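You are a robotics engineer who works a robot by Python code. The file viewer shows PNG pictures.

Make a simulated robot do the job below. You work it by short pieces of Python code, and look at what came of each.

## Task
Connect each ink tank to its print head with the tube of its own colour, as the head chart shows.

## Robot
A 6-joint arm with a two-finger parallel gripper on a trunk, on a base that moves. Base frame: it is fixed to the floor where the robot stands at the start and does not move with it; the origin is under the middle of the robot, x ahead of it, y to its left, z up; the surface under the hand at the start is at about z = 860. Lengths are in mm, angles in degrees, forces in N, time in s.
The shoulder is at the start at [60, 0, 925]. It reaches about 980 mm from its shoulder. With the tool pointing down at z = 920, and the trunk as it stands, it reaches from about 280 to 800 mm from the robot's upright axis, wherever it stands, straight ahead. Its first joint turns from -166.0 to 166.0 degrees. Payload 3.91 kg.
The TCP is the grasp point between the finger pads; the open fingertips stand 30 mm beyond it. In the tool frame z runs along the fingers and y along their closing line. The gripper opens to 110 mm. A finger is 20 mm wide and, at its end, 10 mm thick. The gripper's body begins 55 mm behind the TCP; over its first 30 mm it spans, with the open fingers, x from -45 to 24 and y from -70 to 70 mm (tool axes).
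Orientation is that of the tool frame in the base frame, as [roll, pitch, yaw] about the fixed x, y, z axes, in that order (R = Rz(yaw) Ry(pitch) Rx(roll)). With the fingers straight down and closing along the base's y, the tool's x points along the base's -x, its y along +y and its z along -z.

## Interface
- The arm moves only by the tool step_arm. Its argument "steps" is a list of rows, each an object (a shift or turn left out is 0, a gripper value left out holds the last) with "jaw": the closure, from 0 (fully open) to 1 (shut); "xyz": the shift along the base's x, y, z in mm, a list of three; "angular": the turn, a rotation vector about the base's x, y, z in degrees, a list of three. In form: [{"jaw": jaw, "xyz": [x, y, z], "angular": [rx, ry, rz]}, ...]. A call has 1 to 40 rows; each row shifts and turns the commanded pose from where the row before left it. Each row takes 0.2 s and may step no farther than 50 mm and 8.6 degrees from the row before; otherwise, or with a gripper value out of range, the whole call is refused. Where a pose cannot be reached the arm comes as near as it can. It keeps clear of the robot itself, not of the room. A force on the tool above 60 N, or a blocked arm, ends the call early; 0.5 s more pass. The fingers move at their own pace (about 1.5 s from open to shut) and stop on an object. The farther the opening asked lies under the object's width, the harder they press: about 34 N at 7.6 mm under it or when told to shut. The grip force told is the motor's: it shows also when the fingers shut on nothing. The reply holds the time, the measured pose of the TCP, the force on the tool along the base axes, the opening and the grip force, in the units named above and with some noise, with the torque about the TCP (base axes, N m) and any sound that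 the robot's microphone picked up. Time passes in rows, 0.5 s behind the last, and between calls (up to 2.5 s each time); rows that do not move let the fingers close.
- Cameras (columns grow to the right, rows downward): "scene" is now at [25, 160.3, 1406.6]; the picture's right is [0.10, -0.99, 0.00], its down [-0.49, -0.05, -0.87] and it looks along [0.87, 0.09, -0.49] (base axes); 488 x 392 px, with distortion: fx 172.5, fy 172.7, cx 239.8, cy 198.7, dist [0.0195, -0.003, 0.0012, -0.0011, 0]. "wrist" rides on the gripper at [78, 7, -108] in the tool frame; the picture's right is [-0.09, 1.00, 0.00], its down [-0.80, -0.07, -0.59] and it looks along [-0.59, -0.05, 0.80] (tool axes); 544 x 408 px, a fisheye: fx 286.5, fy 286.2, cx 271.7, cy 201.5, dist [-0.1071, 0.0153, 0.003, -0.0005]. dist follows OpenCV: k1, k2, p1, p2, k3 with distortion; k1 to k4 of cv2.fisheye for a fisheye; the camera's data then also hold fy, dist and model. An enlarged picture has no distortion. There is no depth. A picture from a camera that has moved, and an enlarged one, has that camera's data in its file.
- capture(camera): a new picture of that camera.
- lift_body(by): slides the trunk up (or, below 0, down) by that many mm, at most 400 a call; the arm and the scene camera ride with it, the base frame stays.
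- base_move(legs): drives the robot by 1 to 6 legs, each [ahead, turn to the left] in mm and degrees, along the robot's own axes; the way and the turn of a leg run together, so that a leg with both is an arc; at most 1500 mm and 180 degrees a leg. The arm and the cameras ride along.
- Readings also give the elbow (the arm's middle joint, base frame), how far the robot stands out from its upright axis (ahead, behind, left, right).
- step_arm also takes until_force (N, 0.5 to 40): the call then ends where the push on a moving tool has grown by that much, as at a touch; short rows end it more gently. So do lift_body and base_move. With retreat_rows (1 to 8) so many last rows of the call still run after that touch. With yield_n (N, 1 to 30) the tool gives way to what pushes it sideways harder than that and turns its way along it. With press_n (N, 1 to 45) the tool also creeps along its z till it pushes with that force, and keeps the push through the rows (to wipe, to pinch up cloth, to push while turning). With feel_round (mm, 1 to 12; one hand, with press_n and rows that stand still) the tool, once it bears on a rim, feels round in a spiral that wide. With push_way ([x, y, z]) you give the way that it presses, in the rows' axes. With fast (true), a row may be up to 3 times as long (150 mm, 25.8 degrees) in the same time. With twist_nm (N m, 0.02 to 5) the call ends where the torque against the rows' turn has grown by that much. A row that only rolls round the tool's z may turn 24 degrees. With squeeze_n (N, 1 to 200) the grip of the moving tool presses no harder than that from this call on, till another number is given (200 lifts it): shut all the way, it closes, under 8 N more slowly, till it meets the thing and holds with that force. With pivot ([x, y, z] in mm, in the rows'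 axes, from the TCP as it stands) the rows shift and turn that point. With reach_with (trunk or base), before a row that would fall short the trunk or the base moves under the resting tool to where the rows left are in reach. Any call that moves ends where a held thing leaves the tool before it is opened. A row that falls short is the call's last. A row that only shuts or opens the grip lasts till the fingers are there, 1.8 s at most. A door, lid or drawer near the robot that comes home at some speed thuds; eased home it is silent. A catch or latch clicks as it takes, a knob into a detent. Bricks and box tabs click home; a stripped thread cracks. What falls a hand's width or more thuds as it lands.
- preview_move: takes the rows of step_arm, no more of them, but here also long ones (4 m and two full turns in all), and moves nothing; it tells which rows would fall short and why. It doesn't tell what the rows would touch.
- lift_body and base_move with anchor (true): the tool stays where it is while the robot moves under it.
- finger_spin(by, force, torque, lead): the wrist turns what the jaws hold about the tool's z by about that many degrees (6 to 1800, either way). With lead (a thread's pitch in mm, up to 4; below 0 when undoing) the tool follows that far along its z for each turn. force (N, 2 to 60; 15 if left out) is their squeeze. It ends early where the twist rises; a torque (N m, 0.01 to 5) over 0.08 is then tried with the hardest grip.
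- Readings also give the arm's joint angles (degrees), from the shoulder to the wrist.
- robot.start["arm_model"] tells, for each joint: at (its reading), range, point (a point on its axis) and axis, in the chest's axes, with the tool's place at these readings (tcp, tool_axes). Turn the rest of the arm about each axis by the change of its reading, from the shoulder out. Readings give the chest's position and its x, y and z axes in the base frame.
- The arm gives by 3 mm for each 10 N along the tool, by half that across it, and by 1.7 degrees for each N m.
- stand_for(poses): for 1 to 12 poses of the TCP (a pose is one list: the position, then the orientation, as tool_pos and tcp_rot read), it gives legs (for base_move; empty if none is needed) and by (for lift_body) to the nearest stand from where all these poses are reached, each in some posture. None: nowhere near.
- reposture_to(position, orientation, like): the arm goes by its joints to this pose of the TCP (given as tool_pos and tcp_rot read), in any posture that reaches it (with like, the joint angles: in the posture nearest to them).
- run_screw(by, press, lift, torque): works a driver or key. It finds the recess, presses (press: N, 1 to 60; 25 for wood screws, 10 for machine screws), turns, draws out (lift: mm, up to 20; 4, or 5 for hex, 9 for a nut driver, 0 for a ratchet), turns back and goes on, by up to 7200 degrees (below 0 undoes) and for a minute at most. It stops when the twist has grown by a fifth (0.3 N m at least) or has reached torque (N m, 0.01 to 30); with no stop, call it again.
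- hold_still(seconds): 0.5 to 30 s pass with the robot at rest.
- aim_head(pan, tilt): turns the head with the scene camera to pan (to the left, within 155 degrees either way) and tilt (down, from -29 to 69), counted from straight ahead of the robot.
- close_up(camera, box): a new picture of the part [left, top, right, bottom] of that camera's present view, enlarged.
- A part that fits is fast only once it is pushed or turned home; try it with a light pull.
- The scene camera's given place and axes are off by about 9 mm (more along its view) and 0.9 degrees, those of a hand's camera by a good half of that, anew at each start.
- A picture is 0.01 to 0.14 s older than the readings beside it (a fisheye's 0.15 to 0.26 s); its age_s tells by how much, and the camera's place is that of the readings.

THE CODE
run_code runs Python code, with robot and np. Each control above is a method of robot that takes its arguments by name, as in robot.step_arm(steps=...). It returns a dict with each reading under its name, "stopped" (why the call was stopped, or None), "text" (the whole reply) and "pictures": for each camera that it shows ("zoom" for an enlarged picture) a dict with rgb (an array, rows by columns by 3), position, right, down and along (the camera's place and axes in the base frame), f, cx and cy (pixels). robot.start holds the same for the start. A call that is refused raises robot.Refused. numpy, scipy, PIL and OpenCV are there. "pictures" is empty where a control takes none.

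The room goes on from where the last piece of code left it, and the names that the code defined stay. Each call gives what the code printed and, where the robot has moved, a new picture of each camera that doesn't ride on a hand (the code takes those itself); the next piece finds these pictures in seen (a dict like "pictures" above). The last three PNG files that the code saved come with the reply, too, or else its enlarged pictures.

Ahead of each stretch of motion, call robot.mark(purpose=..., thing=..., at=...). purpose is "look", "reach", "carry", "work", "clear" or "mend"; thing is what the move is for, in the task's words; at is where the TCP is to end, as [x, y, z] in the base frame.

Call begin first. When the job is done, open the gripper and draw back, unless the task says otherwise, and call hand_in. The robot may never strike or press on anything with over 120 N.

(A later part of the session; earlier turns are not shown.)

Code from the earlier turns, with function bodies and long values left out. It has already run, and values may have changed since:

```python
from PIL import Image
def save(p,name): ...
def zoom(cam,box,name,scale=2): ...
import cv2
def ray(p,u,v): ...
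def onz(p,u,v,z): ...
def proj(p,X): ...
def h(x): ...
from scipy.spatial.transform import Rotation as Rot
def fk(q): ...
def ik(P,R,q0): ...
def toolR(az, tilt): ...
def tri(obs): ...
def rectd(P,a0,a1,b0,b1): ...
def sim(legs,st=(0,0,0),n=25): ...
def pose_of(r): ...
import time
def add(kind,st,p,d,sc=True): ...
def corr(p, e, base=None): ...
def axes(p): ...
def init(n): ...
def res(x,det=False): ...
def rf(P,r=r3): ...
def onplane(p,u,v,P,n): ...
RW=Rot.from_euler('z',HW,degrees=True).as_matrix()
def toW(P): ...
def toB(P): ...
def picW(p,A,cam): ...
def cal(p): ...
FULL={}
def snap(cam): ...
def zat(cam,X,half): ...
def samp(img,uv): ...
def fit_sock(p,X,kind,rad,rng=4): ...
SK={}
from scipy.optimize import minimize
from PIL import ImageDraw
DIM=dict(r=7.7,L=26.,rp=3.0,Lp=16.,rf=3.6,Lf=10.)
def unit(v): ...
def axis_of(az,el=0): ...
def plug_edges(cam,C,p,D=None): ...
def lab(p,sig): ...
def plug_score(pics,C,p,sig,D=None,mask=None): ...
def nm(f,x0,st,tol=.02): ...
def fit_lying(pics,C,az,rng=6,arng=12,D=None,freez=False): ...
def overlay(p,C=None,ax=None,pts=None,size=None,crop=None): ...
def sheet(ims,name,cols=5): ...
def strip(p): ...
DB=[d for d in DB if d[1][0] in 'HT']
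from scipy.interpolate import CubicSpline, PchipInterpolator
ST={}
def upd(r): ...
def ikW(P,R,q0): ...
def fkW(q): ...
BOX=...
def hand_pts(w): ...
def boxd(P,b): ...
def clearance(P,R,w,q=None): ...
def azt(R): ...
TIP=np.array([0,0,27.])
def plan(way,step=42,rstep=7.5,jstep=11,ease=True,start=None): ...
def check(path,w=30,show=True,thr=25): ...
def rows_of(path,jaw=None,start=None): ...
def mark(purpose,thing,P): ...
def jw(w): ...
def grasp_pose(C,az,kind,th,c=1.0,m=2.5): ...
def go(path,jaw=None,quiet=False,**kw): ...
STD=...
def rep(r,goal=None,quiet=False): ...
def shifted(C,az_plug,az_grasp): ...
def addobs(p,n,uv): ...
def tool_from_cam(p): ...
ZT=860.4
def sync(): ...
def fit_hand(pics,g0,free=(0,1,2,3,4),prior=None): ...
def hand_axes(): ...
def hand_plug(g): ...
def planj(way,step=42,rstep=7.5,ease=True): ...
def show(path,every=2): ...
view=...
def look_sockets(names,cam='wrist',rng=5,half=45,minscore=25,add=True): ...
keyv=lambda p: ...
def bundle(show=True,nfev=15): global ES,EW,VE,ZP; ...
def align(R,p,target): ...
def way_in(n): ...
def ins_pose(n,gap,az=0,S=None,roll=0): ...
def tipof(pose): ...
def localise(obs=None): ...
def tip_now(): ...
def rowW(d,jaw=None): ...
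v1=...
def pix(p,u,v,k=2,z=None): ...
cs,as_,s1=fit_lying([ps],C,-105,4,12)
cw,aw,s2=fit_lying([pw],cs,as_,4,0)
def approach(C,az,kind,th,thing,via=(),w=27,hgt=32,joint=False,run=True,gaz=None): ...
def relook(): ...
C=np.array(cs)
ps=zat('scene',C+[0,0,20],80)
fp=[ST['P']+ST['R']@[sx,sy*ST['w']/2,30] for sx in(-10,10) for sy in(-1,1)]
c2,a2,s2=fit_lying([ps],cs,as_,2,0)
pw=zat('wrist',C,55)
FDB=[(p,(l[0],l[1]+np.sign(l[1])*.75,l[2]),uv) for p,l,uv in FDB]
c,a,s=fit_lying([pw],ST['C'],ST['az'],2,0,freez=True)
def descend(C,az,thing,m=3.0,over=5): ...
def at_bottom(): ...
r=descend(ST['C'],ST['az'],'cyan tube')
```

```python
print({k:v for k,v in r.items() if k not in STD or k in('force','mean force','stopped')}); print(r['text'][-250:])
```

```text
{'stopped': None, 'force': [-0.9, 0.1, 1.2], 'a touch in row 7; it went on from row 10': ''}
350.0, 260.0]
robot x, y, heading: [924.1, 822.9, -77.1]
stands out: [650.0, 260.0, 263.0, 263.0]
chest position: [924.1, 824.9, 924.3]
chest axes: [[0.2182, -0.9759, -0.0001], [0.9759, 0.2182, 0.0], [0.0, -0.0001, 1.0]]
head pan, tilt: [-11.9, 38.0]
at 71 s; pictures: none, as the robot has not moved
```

```python
NS=24; TLEN=470.
def sdbox(P,lo,hi):
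    c=(np.array(lo)+hi)/2; e=(np.array(hi)-lo)/2; q=np.abs(P-c)-e; o=np.maximum(q,0); n=np.linalg.norm(o,axis=1)
    g=o/(n[:,None]+1e-9); ins=n<=0; g[ins]=np.eye(3)[q[ins].argmax(1)]
    return np.where(ins,q.max(1),n),g*np.sign(P-c)
def rod(X0,fixA,fixB,Lg,it=3000,pin=None):
    """static rod; fixA/fixB=(point,direction leaving the plug) or None"""
    l=TLEN/NS; EI=Lg**3; ks=EI/l**3*60; kc=EI/l**3*10
    def E(x):
        X=x.reshape(-1,3); Y=X
        if fixA is not None: Y=np.r_[[fixA[0]-fixA[1]*l],Y]
        if fixB is not None: Y=np.r_[Y,[fixB[0]-fixB[1]*l]]
        a=1 if fixA is not None else 0
        G=np.zeros_like(Y); d=np.diff(Y,axis=0); n=np.linalg.norm(d,axis=1); t=d/n[:,None]
        e=.5*ks*((n-l)**2).sum(); gd=ks*(n-l)[:,None]*t
        w=np.ones(len(t)-1); 
        if fixA is not None: w[0]=2
        if fixB is not None: w[-1]=2
        cs=(t[1:]*t[:-1]).sum(1); e+=EI/l*(w*(1-cs)).sum()
        gd[1:]+=-EI/l*w[:,None]*(t[:-1]-cs[:,None]*t[1:])/n[1:,None]; gd[:-1]+=-EI/l*w[:,None]*(t[1:]-cs[:,None]*t[:-1])/n[:-1,None]
        G[1:]+=gd; G[:-1]-=gd; G=G[a:a+len(X)]
        e+=l*(X[:,2]-ZT).sum(); G[:,2]+=l
        for fx,i in((fixA,0),(fixB,-1)):
            if fx is not None: e+=.5*ks*((X[i]-fx[0])**2).sum(); G[i]+=ks*(X[i]-fx[0])
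        for bn in('table','bar','rack'):
            lo,hi=BOX[bn]; sd,g=sdbox(X,lo,hi); pen=np.minimum(sd-2.3,0); e+=.5*kc*(pen**2).sum(); G+=kc*pen[:,None]*g
        return e,G.ravel()
    s=minimize(E,X0.ravel(),jac=True,method='L-BFGS-B',options=dict(maxiter=it,maxfun=2*it,ftol=1e-13,gtol=1e-6)); return s.x.reshape(-1,3),s.fun
BOX['bar']=([680,-250,ZT],[759,242,915]); BOX['rack']=([844,-325,961],[970,315,1155])
def curve(pts):
    pts=np.array(pts,float); s=np.r_[0,np.cumsum(np.linalg.norm(np.diff(pts,axis=0),axis=1))]; return CubicSpline(s,pts)(np.linspace(0,s[-1],NS+1))
A=SK['H4']+[0,0,36]; Bp=np.array([539,-121,867.7])-23*axis_of(-110.3)
im=Image.fromarray(v1['rgb']).resize((976,784),Image.LANCZOS); d=ImageDraw.Draw(im)
for Lg,col in((45,'red'),(60,'yellow'),(80,'magenta')):
    X,e=rod(curve([A,A+[0,20,45],A+[-10,85,20],(650,110,865),(590,10,863),Bp]),(A,np.array([0,0,1.])),(Bp,-axis_of(-110.3)),Lg)
    d.line([tuple(x) for x in proj(cal(v1),X)*2],fill=col); print(Lg,X[:,2].max())
im.crop((150,250,750,650)).save('a.png')
```

```text
45 967.7960136393965
60 971.8078585567035
80 983.2530305144531
at 71 s; pictures: a.png
```

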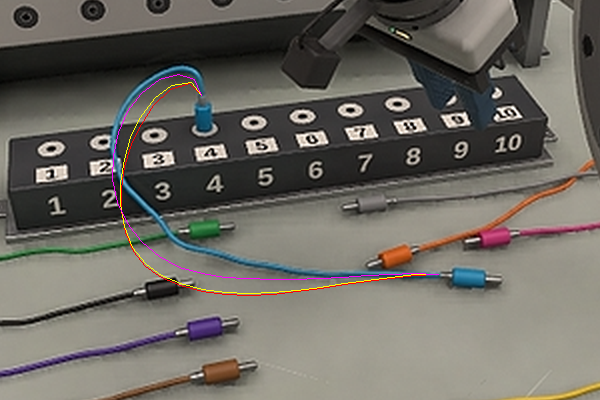

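```python
PAIR=dict(grey=('H1','T4'),white=('H2','T2'),black=('H3','T6'),cyan=('H4','T1'),magenta=('H5','T3'),yellow=('H6','T5'),orange=('H7','T8'),violet=('H8','T10'),green=('H9','T7'),brown=('H10','T9'))
COL=dict(grey='gray',white='lightpink',black='black',cyan='deepskyblue',magenta='magenta',yellow='gold',orange='orange',violet='purple',green='green',brown='saddlebrown')
im=Image.new('RGB',(1500,900),'white'); d=ImageDraw.Draw(im)
def top(P,k): return (380-P[1]+k*750, 900-P[0]+0)
def fr(P,k): return (380-P[1]+k*750, 880-(P[2]-860)*1.0)
LOOPS={}
for k,mode in enumerate(('front','back')):
    for bn in('bar','rack'):
        lo,hi=BOX[bn]
        for f in(top,fr):
            a,b=f(lo,k),f(hi,k); d.rectangle([min(a[0],b[0]),min(a[1],b[1]),max(a[0],b[0]),max(a[1],b[1])],outline='gray')
    for c,(hn,tn) in PAIR.items():
        A=SK[hn]+[0,0,36]; B=SK[tn]-[36,0,0]; M=(A+B)/2; sg=np.sign(B[1]-A[1])
        if mode=='front': pts=[A,A+[-20,0,45],A+[-110,-10*sg,0],np.r_[600,M[1],900],B+[-120,20*sg,-30],B+[-50,0,-5],B]
        else: pts=[A,A+[10,10*sg,50],A+[55,20*sg,0],np.r_[820,M[1],870],B+[-30,-10*sg,-70],B+[-35,0,-15],B]
        X,e=rod(curve(pts),(A,np.array([0,0,1.])),(B,np.array([-1.,0,0])),90); LOOPS[c,mode]=X
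        for f in(top,fr): d.line([f(p,k) for p in X],fill=COL[c],width=3)
        print(c,mode,round(e),X.min(0).round(),X.max(0).round())
    for n in SK:
        u,v=top(SK[n],k); d.ellipse([u-4,v-4,u+4,v+4],outline='red')
im.crop((0,0,1500,900)).save('a.png')
```

```text
grey front 76136 [611.  84. 887.] [807. 209. 990.]
white front 79224 [611. 119. 886.] [808. 220. 990.]
black front 74635 [613. -38. 889.] [807. 111. 990.]
cyan front 71562 [635.  65. 880.] [808. 275. 990.]
magenta front 75307 [612.  18. 888.] [808. 155. 990.]
yellow front 79289 [611. -66. 885.] [807.  34. 990.]
orange front 77490 [ 610. -165.  885.] [807. -53. 990.]
violet front 73233 [ 626. -285.  872.] [ 807. -119.  990.]
green front 78467 [ 611. -196.  885.] [807. -91. 990.]
brown front 80146 [ 612. -254.  865.] [ 807. -198.  990.]
grey back 80708 [732.  89. 863.] [808. 269. 989.]
white back 81839 [732.  47. 863.] [808. 213. 990.]
black back 79929 [732. -35. 863.] [834. 135. 990.]
cyan back 77069 [732.  65. 863.] [827. 275. 990.]
magenta back 80321 [732. -22. 863.] [827. 151. 989.]
yellow back 81950 [ 732. -138.  863.] [807.  27. 989.]
orange back 81109 [ 732. -159.  863.] [807.  23. 989.]
violet back 78958 [ 732. -283.  863.] [ 832. -117.  990.]
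green back 81465 [ 731. -271.  863.] [807. -97. 989.]
brown back 84361 [ 731. -221.  863.] [807. -85. 992.]
at 71 s; pictures: a.png
```

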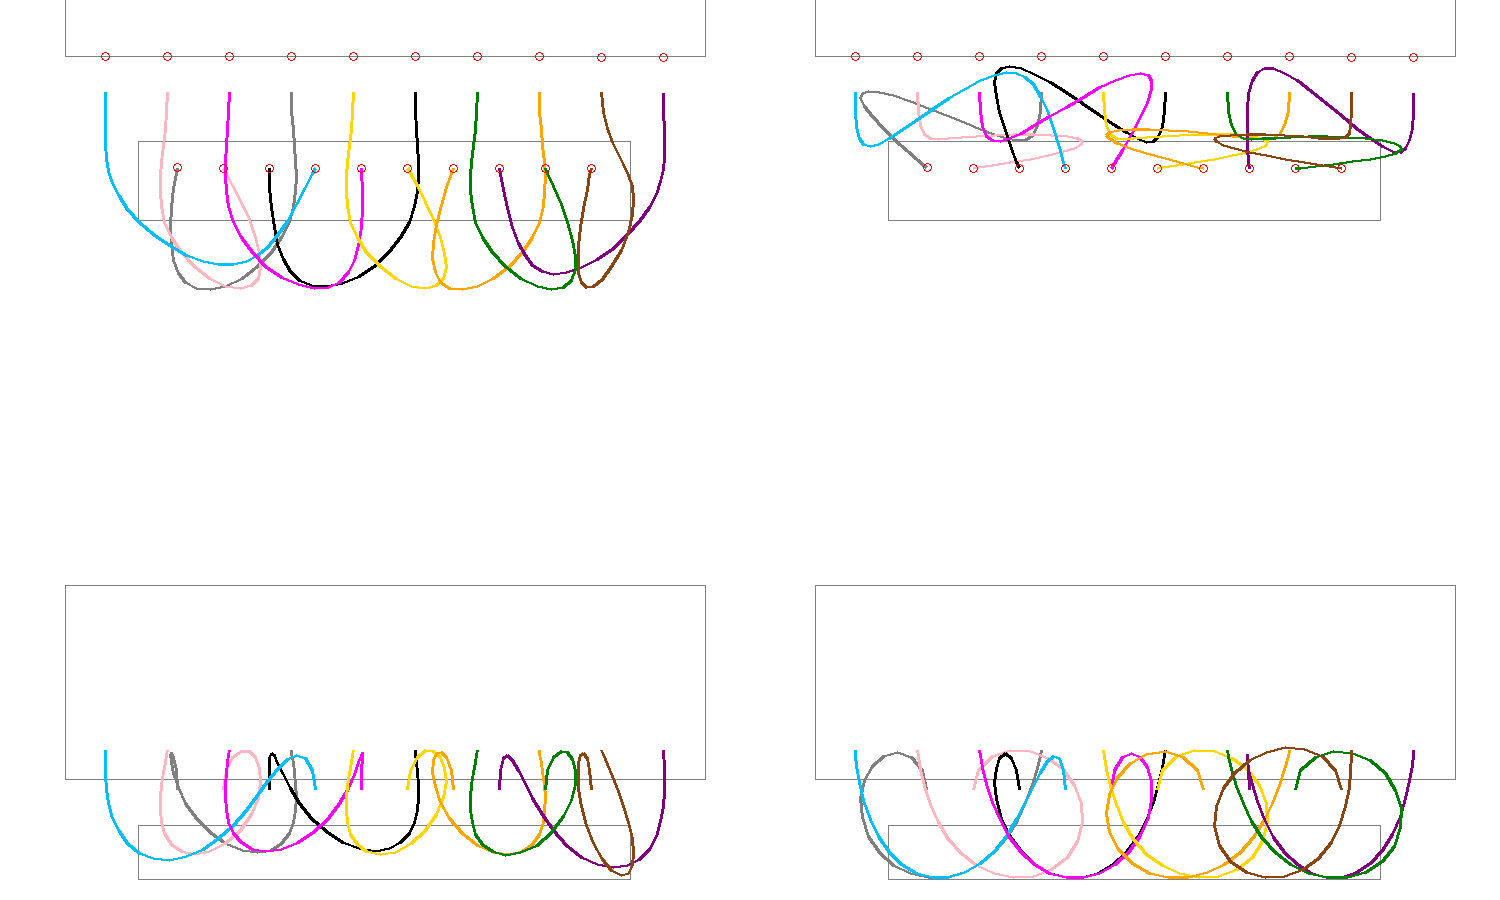

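```python
def transport(u,t):
    for a,b in zip(t[:-1],t[1:]):
        u=u-(u@b)/(1+a@b)*(a+b)
    return u
def rodt(X0,A,B,m0,Lg=90,gj=.75,it=1500,off=0.,drag=0.):
    """A,B=(point, direction leaving the plug, reference normal). m0: last twist (for unwrapping). Returns X, twist."""
    l=TLEN/NS; EI=Lg**3; ks=EI/l**3*40; kc=EI/l**3*10; out={}
    def E(x):
        X=x.reshape(-1,3); Y=np.r_[[X[0]-A[1]*l],X,[X[-1]-B[1]*l]]
        d=np.diff(Y,axis=0); n=np.linalg.norm(d,axis=1); t=d/n[:,None]
        e=.5*ks*((n-l)**2).sum(); gd=ks*(n-l)[:,None]*t
        w=np.ones(len(t)-1); w[[0,-1]]=2
        cs=(t[1:]*t[:-1]).sum(1); e+=EI/l*(w*(1-cs)).sum()
        gd[1:]+=-EI/l*w[:,None]*(t[:-1]-cs[:,None]*t[1:])/n[1:,None]; gd[:-1]+=-EI/l*w[:,None]*(t[1:]-cs[:,None]*t[:-1])/n[:-1,None]
        u=transport(A[2],t); m=np.arctan2(np.cross(u,B[2])@t[-1],u@B[2])-off; m+=2*np.pi*np.round((m0-m)/2/np.pi); out['m']=m
        kb=2*np.cross(t[:-1],t[1:])/(1+cs)[:,None]; k=gj*EI/TLEN*m; e+=.5*k*m
        gd[1:]+=k*kb/(2*n[1:,None]); gd[:-1]+=k*kb/(2*n[:-1,None])
        gd=gd[1:-1]; G=np.zeros_like(X); G[1:]+=gd; G[:-1]-=gd
        e+=l*(X[:,2]-ZT).sum(); G[:,2]+=l
        for fx,i in((A,0),(B,-1)): e+=.5*ks*((X[i]-fx[0])**2).sum(); G[i]+=ks*(X[i]-fx[0])
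        for bn in('table','bar','rack'):
            sd,g=sdbox(X,*BOX[bn]); pen=np.minimum(sd-2.3,0); e+=.5*kc*(pen**2).sum(); G+=kc*pen[:,None]*g
        e+=.5*drag*((X-X0)**2).sum(); G+=drag*(X-X0)
        return e,G.ravel()
    s=minimize(E,X0.ravel(),jac=True,method='L-BFGS-B',options=dict(maxiter=it,maxfun=2*it,ftol=1e-12,gtol=1e-5)); E(s.x); return s.x.reshape(-1,3),out['m']
def draw_rods(rods,name):
    im=Image.new('RGB',(750,800),'white'); d=ImageDraw.Draw(im)
    f1=lambda P:(380-P[1],900-P[0]); f2=lambda P:(380-P[1],780-(P[2]-860))
    for bn in('bar','rack'):
        for f in(f1,f2):
            a,b=f(BOX[bn][0]),f(BOX[bn][1]); d.rectangle([min(a[0],b[0]),min(a[1],b[1]),max(a[0],b[0]),max(a[1],b[1])],outline='gray')
    for n in SK:
        u,v=f1(SK[n]); d.ellipse([u-4,v-4,u+4,v+4],outline='red')
    for X,c,w in rods:
        for f in(f1,f2): d.line([f(p) for p in X],fill=c,width=w)
    im.save(name); return im
A=(SK['H4']+[0,0,36],np.array([0,0,1.]),np.array([1.,0,0]))
Bend=lambda C,az:(np.array(C)-23*axis_of(az),-axis_of(az),np.array([0,0,1.]))
B=Bend([539,-121,867.7],-110.3)
X,_=rod(curve([A[0],A[0]+[0,20,45],A[0]+[-10,85,20],(650,110,865),(590,10,863),B[0]]),A[:2],B[:2],90)
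_,off=rodt(X,A,B,0,it=1,gj=0)
K=np.array([[539,-121,867.7,-110.3],[545,-110,930,-105],[640,80,1080,-45],[745,265,1010,0],[831,275,990,0]]); f=PchipInterpolator([0,.6,3,5,6],K)
t0=time.time(); rods=[]; m=0
for i,s in enumerate(np.linspace(0,6,31)):
    v=f(s); X,m=rodt(X,A,Bend(v[:3],v[3]),m,off=off,it=400,drag=.02)
    if i%5==0: rods.append((X,'lightgray',1)); print(i,round(np.degrees(m)))
X,m=rodt(X,A,Bend(v[:3],v[3]),m,off=off,it=3000); print(np.degrees(m),time.time()-t0)
draw_rods(rods+[(X,'deepskyblue',3)],'a.png')
```

```text
0 0
5 10
10 50
15 96
20 165
25 245
30 319
320.2481632319217 17.69926953315735
at 71 s; pictures: a.png
```

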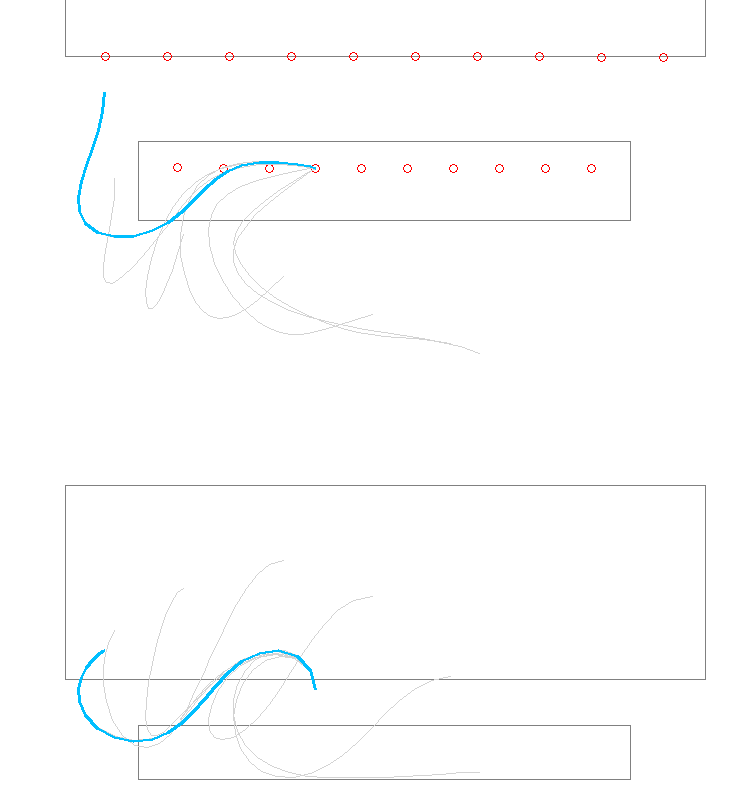

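```python
def close(thing,up=0.4,d=(0,0,0)):
    r=robot.step_arm(steps=[rowW(np.array(d)+[0,0,up],jaw=1.0),{'jaw':1.0}]); upd(r); rep(r); sync()
close('cyan tube'); ST['g']=np.array([0.3,0.4,0,0,0])
pre=ins_pose('T1',14); T=tipof(pre); T0=ST['P']+ST['R']@TIP
path=plan([(T0+[3,8,55],-106,40),((630,80,1085),-45,40),(T+[-55,-8,25],-3,40),(T,pre[1])]); ok,m=check(path,14)
if ok and 12<ST['w']<15:
    mark('carry','cyan tube',ins_pose('T1',-15)[0]); r=go(path+[path[-1]]*2); sync(); snap('scene')
    v1=view([150,120,290,235],'a.png'); Image.fromarray(FULL['wrist']['rgb']).resize((816,612),Image.LANCZOS).save('b.png')
```

```text
t 71.5 P [ 545.3 -106.   889.9] az/tilt [-110.6   40. ] F [ 0.3 -0.2 -1.2] w 13.4 gf 34
rows 19 ok ikerr 0.0 qend [-26.  40.  62. -23.  43.  37.] min [-28.  13.  62. -42.  43.  37.] max [ -3.  40. 101. -23.  77. 131.]
  near: {'finger/table': 16.0}
t 76.1 P [ 783.8  269.8 1015.2] az/tilt [ 0.1 40.1] F [-0.5  0.1 -0.4] w 13.4 gf 34 err [-1.2 -4.9  2.8] 0.2deg
at 76 s; pictures: scene, a.png, b.png
```

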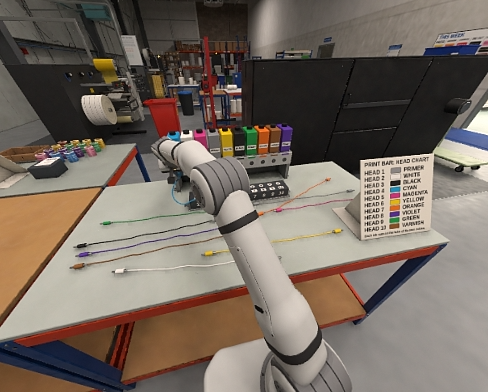

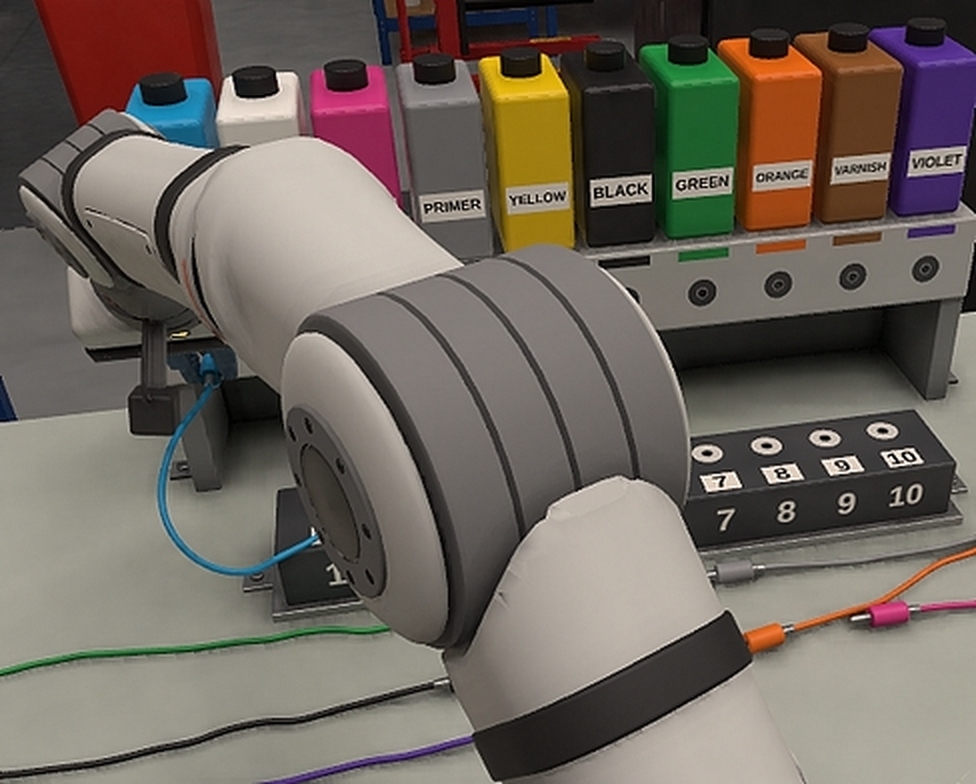

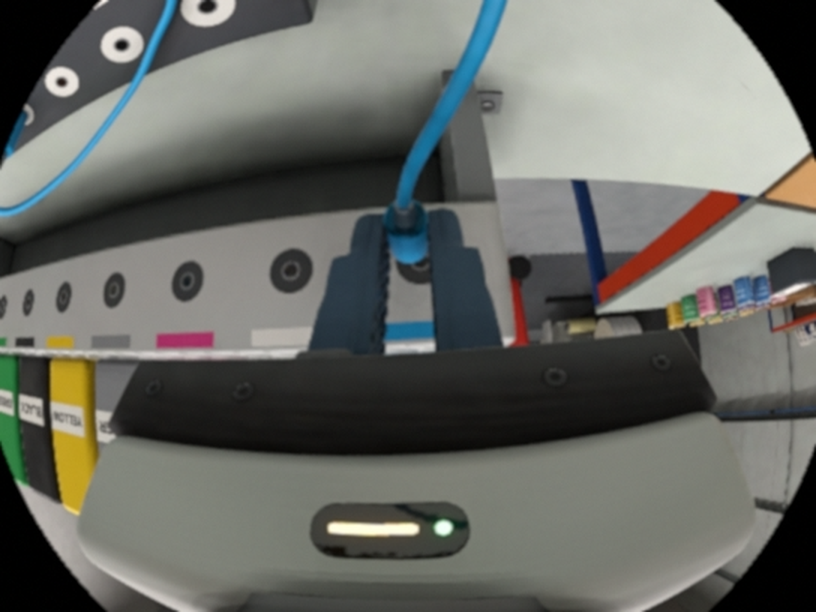

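```python
sync(); snap('scene'); print(ST['P'],pre[0])
o=look_sockets(['T2','T3','T4','T5','H1','H2','H3'],half=30,rng=4); PP=bundle(False)
Ct=ST['P']+ST['R']@[0,0,27]; pw=zat('wrist',Ct,30); ps=zat('scene',Ct,70)
g,s,(Cw,pw_)=fit_hand([pw],ST['g'],prior=[1.5,1,1,6,3]); print(g,s)
sheet([overlay(pw,Cw,pw_,pts=[SK['T1']],size=600),overlay(ps,Cw,pw_,size=740)],'a.png')
ST['g']=g; localise(); print(tip_now()-SK['T1'])
```

```text
[ 783.72  270.06 1016.71] [ 785.    274.67 1012.35]
T2 [ 0.  -0.7  0.1] 44 11.34  | T3 [ 0.  -0.4  0.1] 43 11.35  | T4 [ 0.  -0.1  0.1] 47 11.37  | T5 [ 0. -0.  0.] 42 11.35  | H2 [ 0.8 -1.2  0. ] 72 11.53  | H3 [ 0.7 -1.3  0. ] 73 11.54  | 
[-0.17  0.14  0.27  1.88 -0.11] 3.2525776628325973
localised by [-0.62  0.54  0.05] [-0.13  0.05  0.  ]
[-16.93  -3.26   5.37]
at 76 s; pictures: a.png
```

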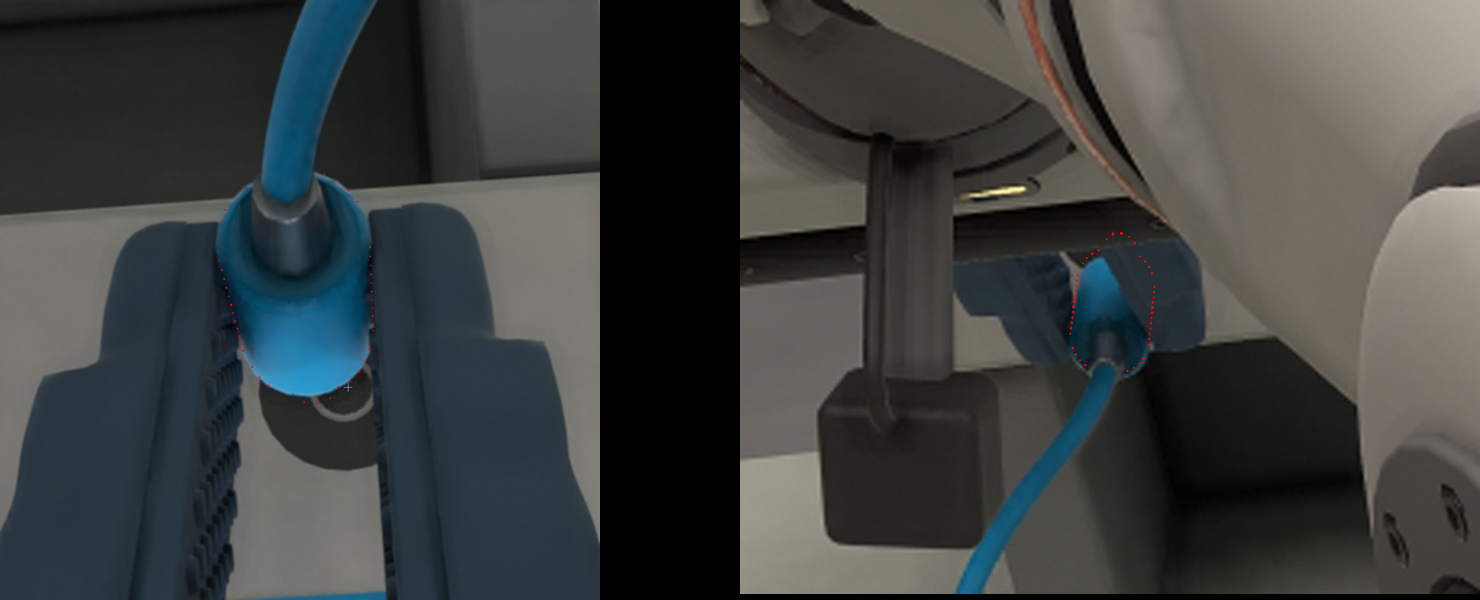

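```python
ST['g'][3]=0.9
NB={}
def near_socks(n,free):
    return [m for m in free if m!=n and np.linalg.norm(SK[m]-SK[n])<215]
def close_in(n,names,az=0,gap=3,roll=0,S=None):
    a=ins_pose(n,gap+3,az=az,roll=roll,S=S); b=ins_pose(n,gap,az=az,roll=roll,S=S)
    go([a,b,b,b],quiet=True); sync(); look_sockets(names,half=30,rng=3); localise(); e=tip_now()-(SK[n] if S is None else S); print('tip - socket',e); return e
def push(n,thing,k=.85,lim=16,depth=15,S=None):
    d=way_in(n); e=(SK[n] if S is None else S)-tip_now(); gap=e@d; e=(e-gap*d)*k
    P,R=ST['P'].copy(),ST['R'].copy(); total=gap+depth+6.5
    path=[(P+e+d*x,R) for x in np.r_[0.5,np.linspace(2.5,total,int(total/2.2))]]
    mark('work',thing,P+e+d*(gap+depth)); r=go(path,until_force=lim,quiet=True); print('F',np.round(ST['F'],1),'heard',r.get('heard'),(r['stopped'] or '')[:20]); sync(); print('tip - socket',tip_now()-SK[n])
    Ct=ST['P']+ST['R']@[0,0,27]; overlay(zat('wrist',Ct,35),pts=[SK[n]],size=500).save('a.png'); return r
e=close_in('T1',['T2','T3','T4','T5','H2','H3'])
if np.linalg.norm(e[1:])<1.8: r=push('T1','cyan tube into the cyan tank')
```

```text
T2 [ 0.  -0.8  1.2] 47 11.43  | T3 [ 0.  -1.   1.2] 44 11.43  | T4 [ 0.  -1.2  1.1] 45 11.43  | T5 [ 0.  -1.5  1. ] 44 11.43  | H2 [ 0.1 -1.9  0. ] 65 11.61  | H3 [ 0.1 -2.3  0. ] 76 11.6  | 
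localised by [ 0.39  0.65 -1.4 ] [-0.03  0.02 -0.04]
tip - socket [-1.57  1.19 -2.57]
at 77 s; pictures: scene, 259_zoom.png, 260_zoom.png, 261_zoom.png
```

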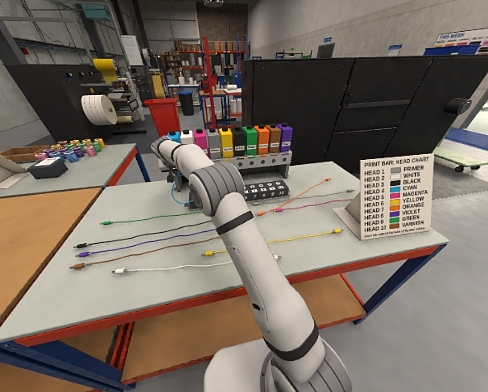

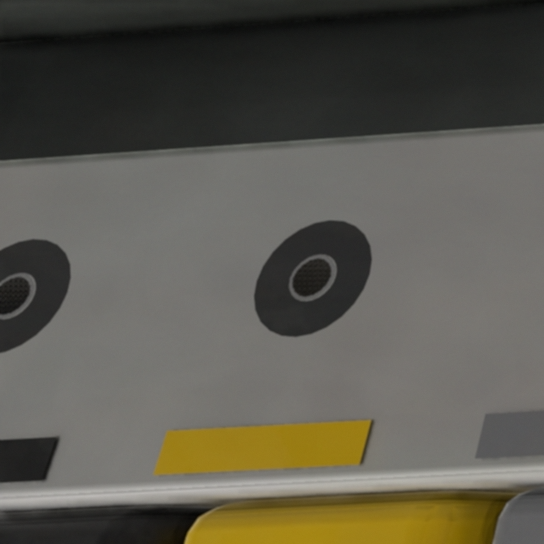

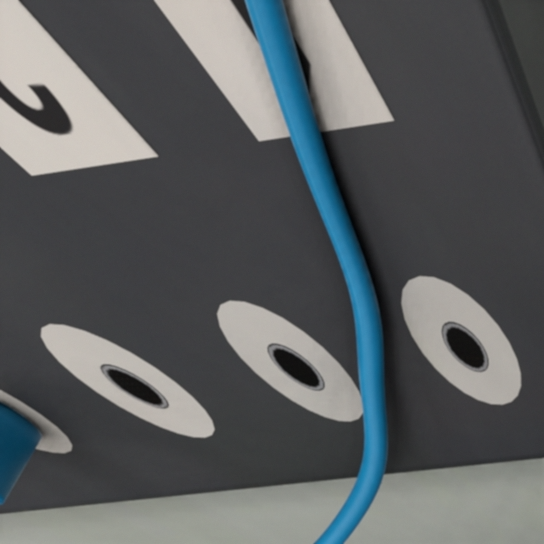

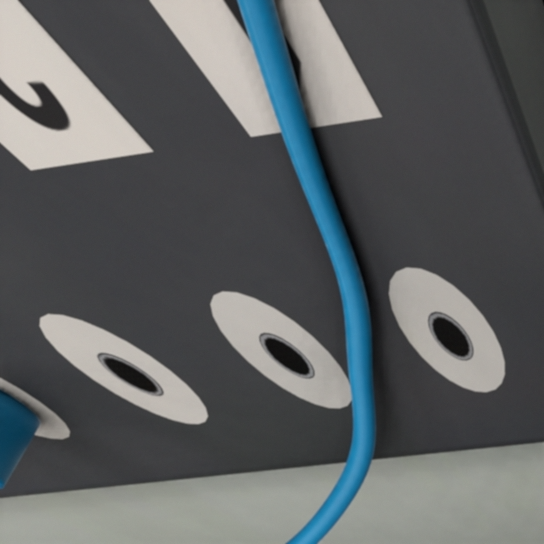

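```python
print(ST['r']['time'],ST['r']['tool_pos'])
DB=[d for d in DB if keyv(d[0])!=keyv(FULL['wrist'])]
r=robot.hold_still(seconds=0.5); upd(r); rep(r); sync(); print(ST['P'],azt(ST['R']))
look_sockets(['T2','T3','T4','T5','H2','H3'],half=30,rng=3); localise(); print(tip_now()-SK['T1'])
Ct=ST['P']+ST['R']@[0,0,27]; pw=zat('wrist',Ct,30); overlay(pw,pts=[SK['T1']],size=500).save('a.png')
```

```text
77.1 [1376.9, 111.7, 1010.8]
t 77.6 P [ 799.   274.  1010.7] az/tilt [ 0.2 39.1] F [-0.4  0.1  0.4] w 13.4 gf 34
[ 798.52  274.6  1011.43] (np.float64(0.11394035689132373), np.float64(39.09322802447352))
T2 [ 0.  -0.6  0.9] 42 11.43  | T3 [ 0.  -0.7  0.8] 45 11.42  | T4 [ 0.  -0.9  0.7] 47 11.42  | T5 [ 0.  -1.1  0.6] 46 11.41  | H2 [ 0.1 -1.5  0. ] 69 11.58  | H3 [ 0.1 -1.8  0. ] 76 11.59  | 
localised by [ 0.18  0.55 -0.99] [-0.07  0.02 -0.03]
[-1.75  1.2  -2.25]
at 78 s; pictures: scene, a.png
```

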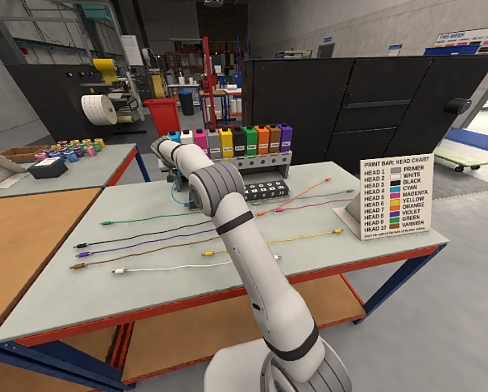

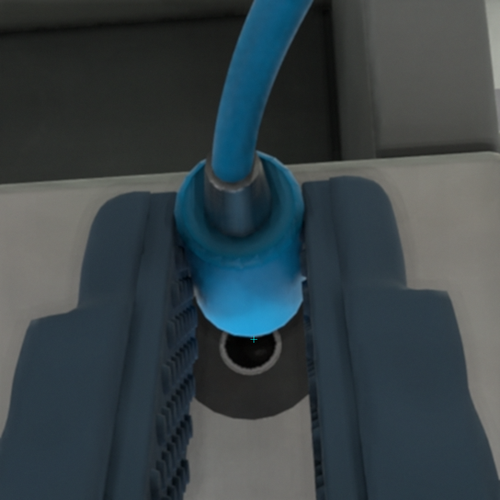

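```python
e=SK['T1']-tip_now(); e[0]=0
r=robot.step_arm(steps=[rowW(e*.9),{},{}]); upd(r); sync(); look_sockets(['T2','T3','T4','T5','H2','H3'],half=30,rng=3); localise(); e=tip_now()-SK['T1']; print(e)
Ct=ST['P']+ST['R']@[0,0,27]; pw=zat('wrist',Ct,30); overlay(pw,pts=[SK['T1']],size=500).save('b.png')
if np.linalg.norm(e[1:])<1.5: r=push('T1','cyan tube into the cyan tank',k=.6)
```

```text
T2 [ 0.  -1.3  2. ] 44 11.3  | T3 [ 0.  -0.8  2. ] 48 11.28  | T4 [ 0.  -0.1  2.1] 50 11.28  | T5 [0.  0.6 2.1] 44 11.26  | H2 [ 2.1 -3.7  0. ] 70 11.63  | H3 [ 2.2 -4.3  0. ] 84 11.64  | 
localised by [-1.42  2.02 -1.39] [-0.09 -0.06  0.07]
[-1.5   1.22 -0.45]
t 81.2 P [ 816.3  272.5 1013. ] az/tilt [ 0.1 38.3] F [-4.4  0.4  2.2] w 13.4 gf 34 err [-5.7 -1.9  0.5] 0.9deg STOPPED: stopped in row 11: the force on the tool changed by as much as was asked; the commanded pose now lies on the row's line, as far along as the tool got {'heard': 'snap', 'stopped in row 11': "the force on the tool changed by as much as was asked; the commanded pose now lies on the row's line, as far along as the tool got"}
F [-4.4  0.4  2.2] heard snap stopped in row 11: t
tip - socket [15.26  0.06  0.7 ]
at 81 s; pictures: scene, b.png, a.png
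```

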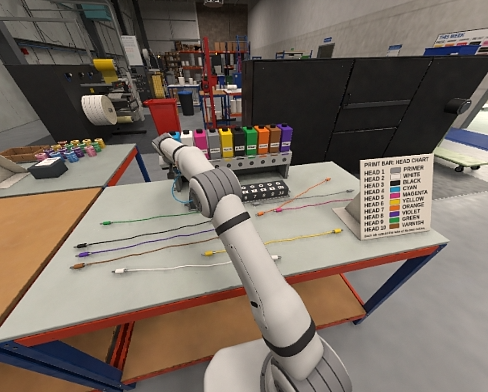

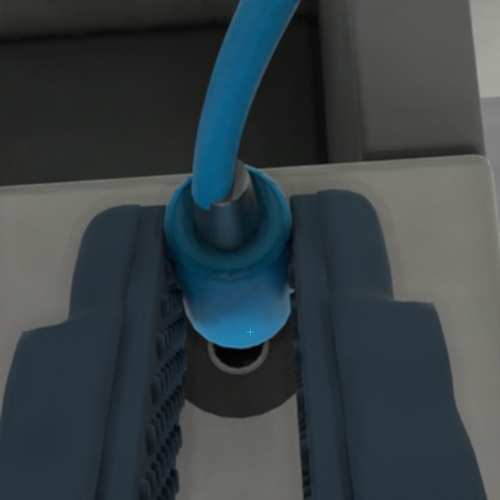

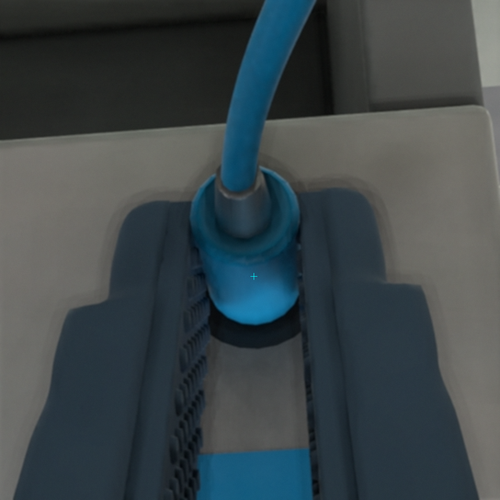

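```python
def settle(t=0.5):
    r=robot.hold_still(seconds=t); upd(r); sync()
def tug_open(n,thing,w=27):
    d=way_in(n); f=max(0,-ST['F']@d); back=f/2.1+2.2
    mark('work',thing,ST['P']); r=robot.step_arm(steps=[rowW(-d*back),{},{},{}]); upd(r); Fm=RW.T@r['mean force']; sync()
    print('pull %.1f N'%(Fm@d),'heard',r.get('heard'),'tip - socket',tip_now()-SK[n])
    if (tip_now()-SK[n])@d<12.5: print('CAME OUT'); return False
    mark('clear',thing,ST['P']+[-50,0,40]); r=robot.step_arm(steps=[rowW(d*1.2,jaw=jw(w)),{'jaw':jw(w)}]); upd(r); sync(); return True
def approach(C,az,kind,th,thing,via=(),w=27,hgt=32,joint=False,run=True,gaz=None,m=3.0):
    ST['kind'],ST['th']=kind,th; gaz=az if gaz is None else gaz
    G=grasp_pose(shifted(C,az,gaz),gaz,kind,th,m=m); ST['C'],ST['az'],ST['daz'],ST['m']=np.array(C),az,gaz-az,m
    way=list(via)+[(G[0]+[0,0,hgt],G[1],G[2])]
    path=(planj if joint else plan)(way); ok,mm=check(path,w)
    RG=toolR(*G[1:]); cl=clearance(G[0]-RG@TIP,RG,w); print('  at grasp',{k:round(float(v),1) for k,v in cl.items() if v<25})
    if ok and run and min(mm.values())>2:
        mark('reach',thing,G[0]-RG@TIP); go(path+[path[-1]],jaw=jw(w)); settle(); return relook()
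BOX['flange']=([673,-262,ZT],[766,254,865])
if tug_open('T1','cyan tube'):
    T0=ST['P']+ST['R']@TIP
    C=np.array([647.3,-70.7,867.7])
    pw=approach(C,89.5,'up',28,'grey (primer) tube',via=[(T0+[-16,0,16],0,39),(T0+[-70,-15,75],-5,36),((640,40,1030),-65,-5)],w=25,m=5)
    snap('scene'); v1=view([150,120,290,235],'b.png')
```

```text
pull 6.8 N heard None tip - socket [15.4  -0.74  1.14]
rows 19 ok ikerr 0.0 qend [16. 36. 80. 28. 75. 64.] min [-27.  27.  55. -21.  48.  33.] max [16. 43. 80. 28. 86. 68.]
  near: {'finger/bar': 3.4, 'finger/rack': 16.5}
  at grasp {'finger/table': 1.0, 'finger/bar': 3.2, 'finger/flange': 3.3, 'body/bar': 5.0}
t 87.3 P [647.4 -85.7 927.7] az/tilt [-90.6 -27.9] F [ 0.3 -0.1  0.7] w 24.7 gf 0 err [0.3 0.1 3.1] 0.2deg
plug [646.7  -70.33 867.7 ] 89.2 moved [-0.6   0.37  0.  ] score 1.87
at 88 s; pictures: scene, a.png, b.png
```

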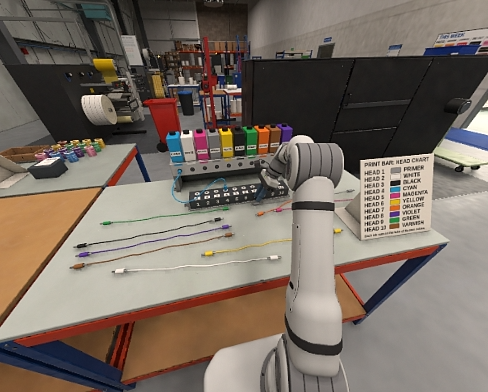

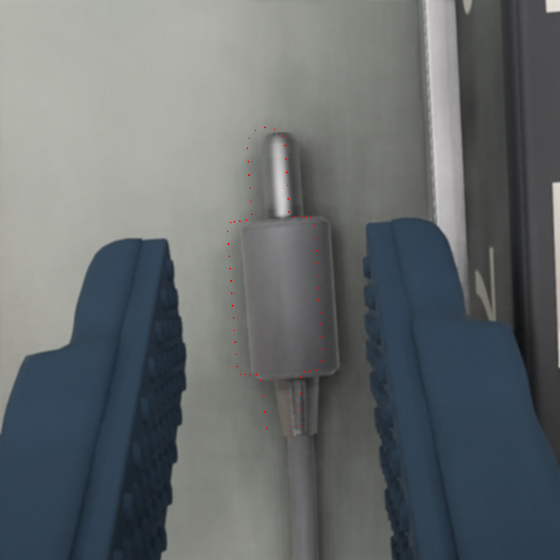

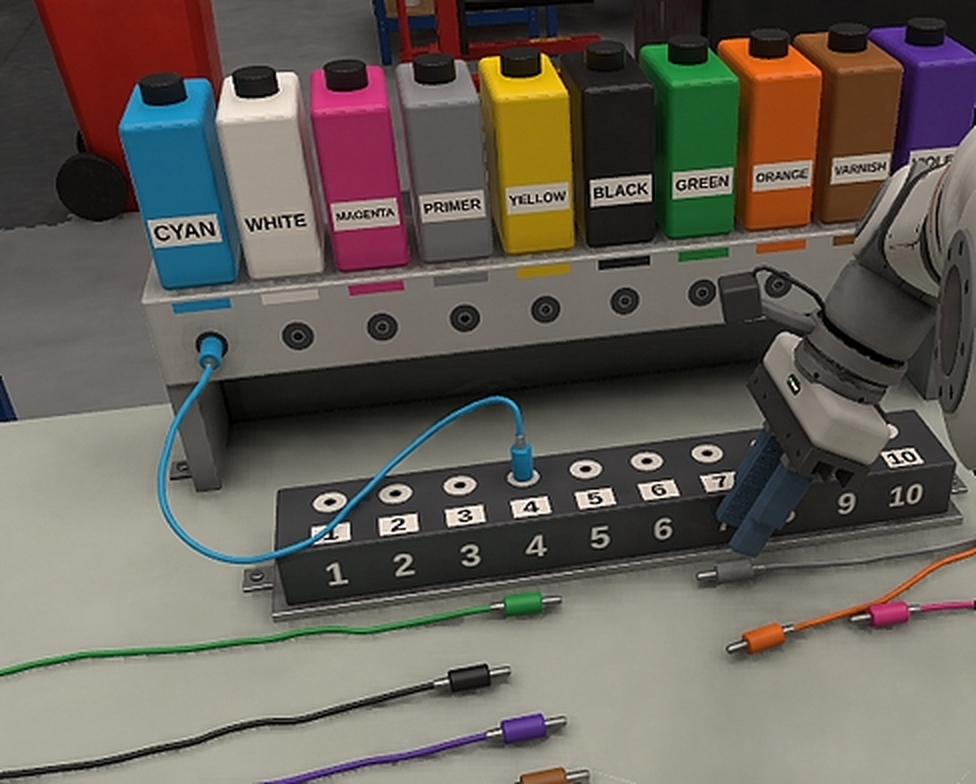

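```python
CH={'w':1.5}
def lab(p,sig):
    key='lab%.1f_%.1f'%(sig,CH['w'])
    if key not in p:
        L=cv2.cvtColor(p['rgb'].astype(np.float32)/255,cv2.COLOR_RGB2Lab)
        w=CH['w']; L=L*np.array([1 if w<3 else .6,w,w],np.float32)
        p[key]=cv2.GaussianBlur(L,(0,0),sig)
    return p[key]
CH['w']=5
sync(); pw=relook(); k=544/560
print('flange',onz(cal(pw),424*k,100*k,865),'bar top edge',onz(cal(pw),517*k,200*k,915))
snap('scene'); ps=zat('scene',ST['C'],80); print(fit_lying([ps],ST['C'],ST['az'],2,0))
o=look_sockets(['H4','H5','H6','H7','T5','T6','T7'][1:],half=30,rng=3); localise()
overlay(pw,ST['C'],axis_of(ST['az']),size=560).save('a.png')
```

```text
plug [648.52 -71.   867.7 ] 93.9 moved [ 1.82 -0.67  0.  ] score 2.05
flange [673.71 -39.39 865.  ] bar top edge [679.53 -60.81 915.  ]
(array([652.21, -72.11, 867.7 ]), np.float64(102.77989173574888), np.float64(2.3321685791015625))
H5 [1.3 2.3 0. ] 74 11.69  | H6 [1.2 1.5 0. ] 73 11.69  | H7 [1.2 0.7 0. ] 78 11.67  | 
localised by [ 0.01 -0.74 -2.02] [-0.12 -0.04 -0.  ]
at 88 s; pictures: a.png
```

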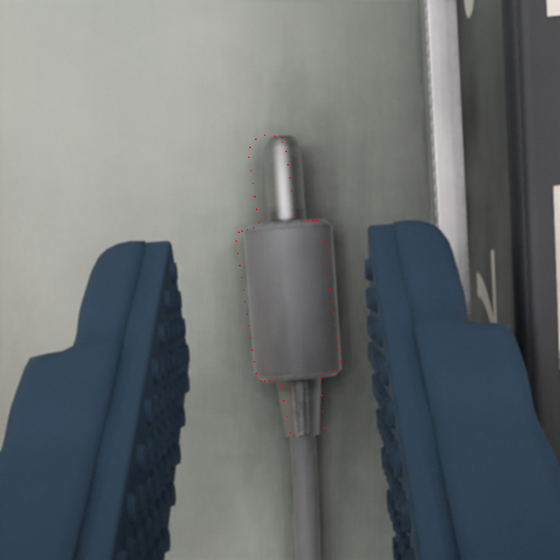

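```python
KW=np.array([1,1,.3,.4,.15])
def plug_score(pics,C,p,sig,D=None,mask=None):
    tot=0; kw=KW if CH['w']<3 else np.array([1,1,0,.3,0])
    for pic,c in pics:
        P,N,K=plug_edges(c,C,p,D)
        if mask is not None:
            m=mask(c,P,K); P,N,K=P[m],N[m],K[m]
        uv=proj(c,P); n=proj(c,P+N*.3)-uv; n/=np.linalg.norm(n,axis=1)[:,None]+1e-9
        L=lab(pic,sig); dd=np.linalg.norm(samp(L,uv-n*sig)-samp(L,uv+n*sig),axis=1)
        tot+=(np.sqrt(dd+1)*kw[K]).sum()/kw[K].sum()
    return tot/len(pics)
c=cal(pw); Cm=onz(c,292.5*k,300*k,869.7); a_=onz(c,283*k,137*k,869.7)-onz(c,305*k,435*k,869.7); print('by hand',Cm,np.degrees(np.arctan2(a_[1],a_[0])))
c1,a1,s1=fit_lying([pw],Cm,89.5,0,0); print(c1,a1,s1); overlay(pw,c1,axis_of(a1),size=460).save('b.png')
def descend(C,az,thing,over=4,w=None):
    gaz=az+ST['daz']; G=grasp_pose(shifted(C,az,gaz),gaz,ST['kind'],ST['th'],c=0,m=ST['m']); RG=toolR(*G[1:]); PG=G[0]-RG@TIP
    mark('reach',thing,PG)
    P0,R0=ST['P'],ST['R']; top=PG+[0,0,over]; dz=P0[2]-top[2]
    path=[(np.r_[P0[:2]+(top-P0)[:2]*a,P0[2]-dz*b],RG if a==1 else Rot.from_rotvec(a*Rot.from_matrix(RG@R0.T).as_rotvec()).as_matrix()@R0) for a,b in((.7,.2),(1,.65),(1,1))]
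    go(path,quiet=True,jaw=None if w is None else jw(w))
    rows=[rowW([0,0,-1.5]) for i in range(9)]+[rowW([0,0,1.2])]
    r=robot.step_arm(steps=rows,until_force=2.5,retreat_rows=1); upd(r); print([k for k in r if 'touch' in k] or ('NO TOUCH',r['stopped']),np.round(ST['F'],1)); sync()
    print('lowest corner %.1f'%min((ST['P']+ST['R']@[sx,0,30])[2] for sx in(-10,10)),'pos err',ST['P']-PG)
    return r
def at_bottom():
    zt=min((ST['P']+ST['R']@[sx,0,30])[2] for sx in(-10,10))-0.3
    C=np.r_[ST['C'][:2],zt+DIM['r']]; pw=zat('wrist',C,40); c,a,s=fit_lying([pw],C,ST['az'],2,0)
    p,n=hand_axes(); C0_,_=hand_plug(np.zeros(5)); d=ST['R'].T@(c-ST['P'])-C0_; print('plug in hand: along %.1f up %.1f y %.1f'%(d@p,d@n,d[1]),'az %.1f'%a,'score %.2f'%s)
    overlay(pw,c,axis_of(a),size=460).save('a.png'); ST['g']=np.array([d@p,d@n-.4,0,0,0]); return ST['g']
sync(); ST['P']=ST['P']+[0,0,-1.5]
ST['C'],ST['az']=np.r_[(c1[:2]+Cm[:2])/2,867.7],89.5
r=descend(ST['C'],ST['az'],'grey (primer) tube',w=21); g0=at_bottom()
```

```text
by hand [649.29 -70.81 869.7 ] 89.96858387709281
[649.44 -71.13 869.7 ] 89.82577815691891 2.309440949738744
['a touch in row 4; it went on from row 10'] [-0.1  0.6  0.9]
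lowest corner 860.6 pos err [ 2.29 -0.74  0.19]
plug in hand: along 2.1 up 0.7 y -3.2 az 91.0 score 2.36
at 91 s; pictures: scene, b.png, a.png
```

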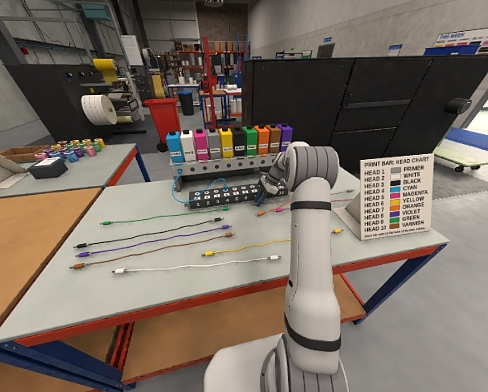

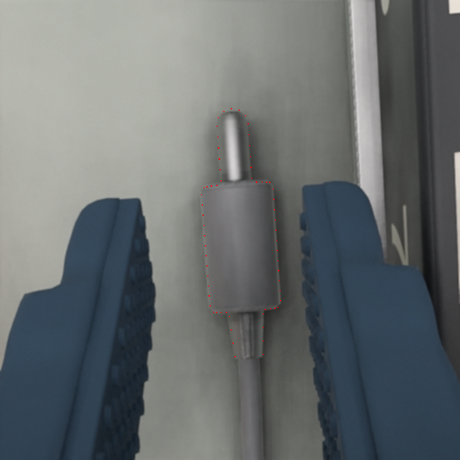

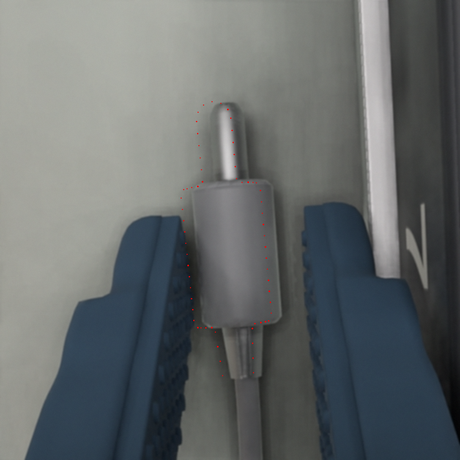

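```python
close('grey tube',up=0.3,d=(-1,0,0))
ST['g']=np.array([2.1,0.3,0,0,0])
pre=ins_pose('H1',16,az=-10); T=tipof(pre); T0=ST['P']+ST['R']@TIP
path=planj([(T0+[-6,3,45],-90,-28),((615,50,975),),(T+[-45,0,45],-10,58),(T,pre[1])],step=36); ok,m=check(path,14); show(path,2)
print(robot.preview_move(steps=rows_of(path))['text'])
```

```text
t 91.1 P [651.7 -87.6 892.1] az/tilt [-90.6 -27.9] F [-0.3 -1.3  1.2] w 13.6 gf 34
rows 21 ok ikerr 0.0 qend [-28.  26. 101. -97.  32. 117.] min [-30.  16.  79. -97.  32.  63.] max [ 16.  37. 104.  28.  77. 117.]
  near: {'finger/table': 15.7, 'finger/bar': 6.3, 'finger/flange': 13.0, 'body/bar': 19.0}
[649. -72. 884.] z [-0.01  0.47 -0.88] plug [-0.  1.  0.]
[639. -56. 935.] z [ 0.01  0.39 -0.92] plug [-0.03  1.   -0.09]
[622. -17. 951.] z [ 0.02  0.18 -0.98] plug [-0.14  0.94 -0.31]
[612.  14. 963.] z [ 0.08 -0.01 -1.  ] plug [-0.23  0.83 -0.5 ]
[610.  40. 973.] z [ 0.19 -0.18 -0.96] plug [-0.29  0.68 -0.67]
[625.  61. 976.] z [ 0.34 -0.3  -0.89] plug [-0.29  0.51 -0.81]
[646.  92. 981.] z [ 0.5  -0.33 -0.8 ] plug [-0.27  0.35 -0.9 ]
[664. 135. 990.] z [ 0.66 -0.29 -0.7 ] plug [-0.21  0.2  -0.96]
[677. 184. 998.] z [ 0.78 -0.19 -0.6 ] plug [-0.14  0.07 -0.99]
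[707. 207. 992.] z [ 0.86 -0.14 -0.48] plug [-0.02 -0.01 -1.  ]
[732. 203. 960.] z [ 0.87 -0.15 -0.47] plug [ 0. -0. -1.]
every row is in reach
at 91 s; pictures: scene
```

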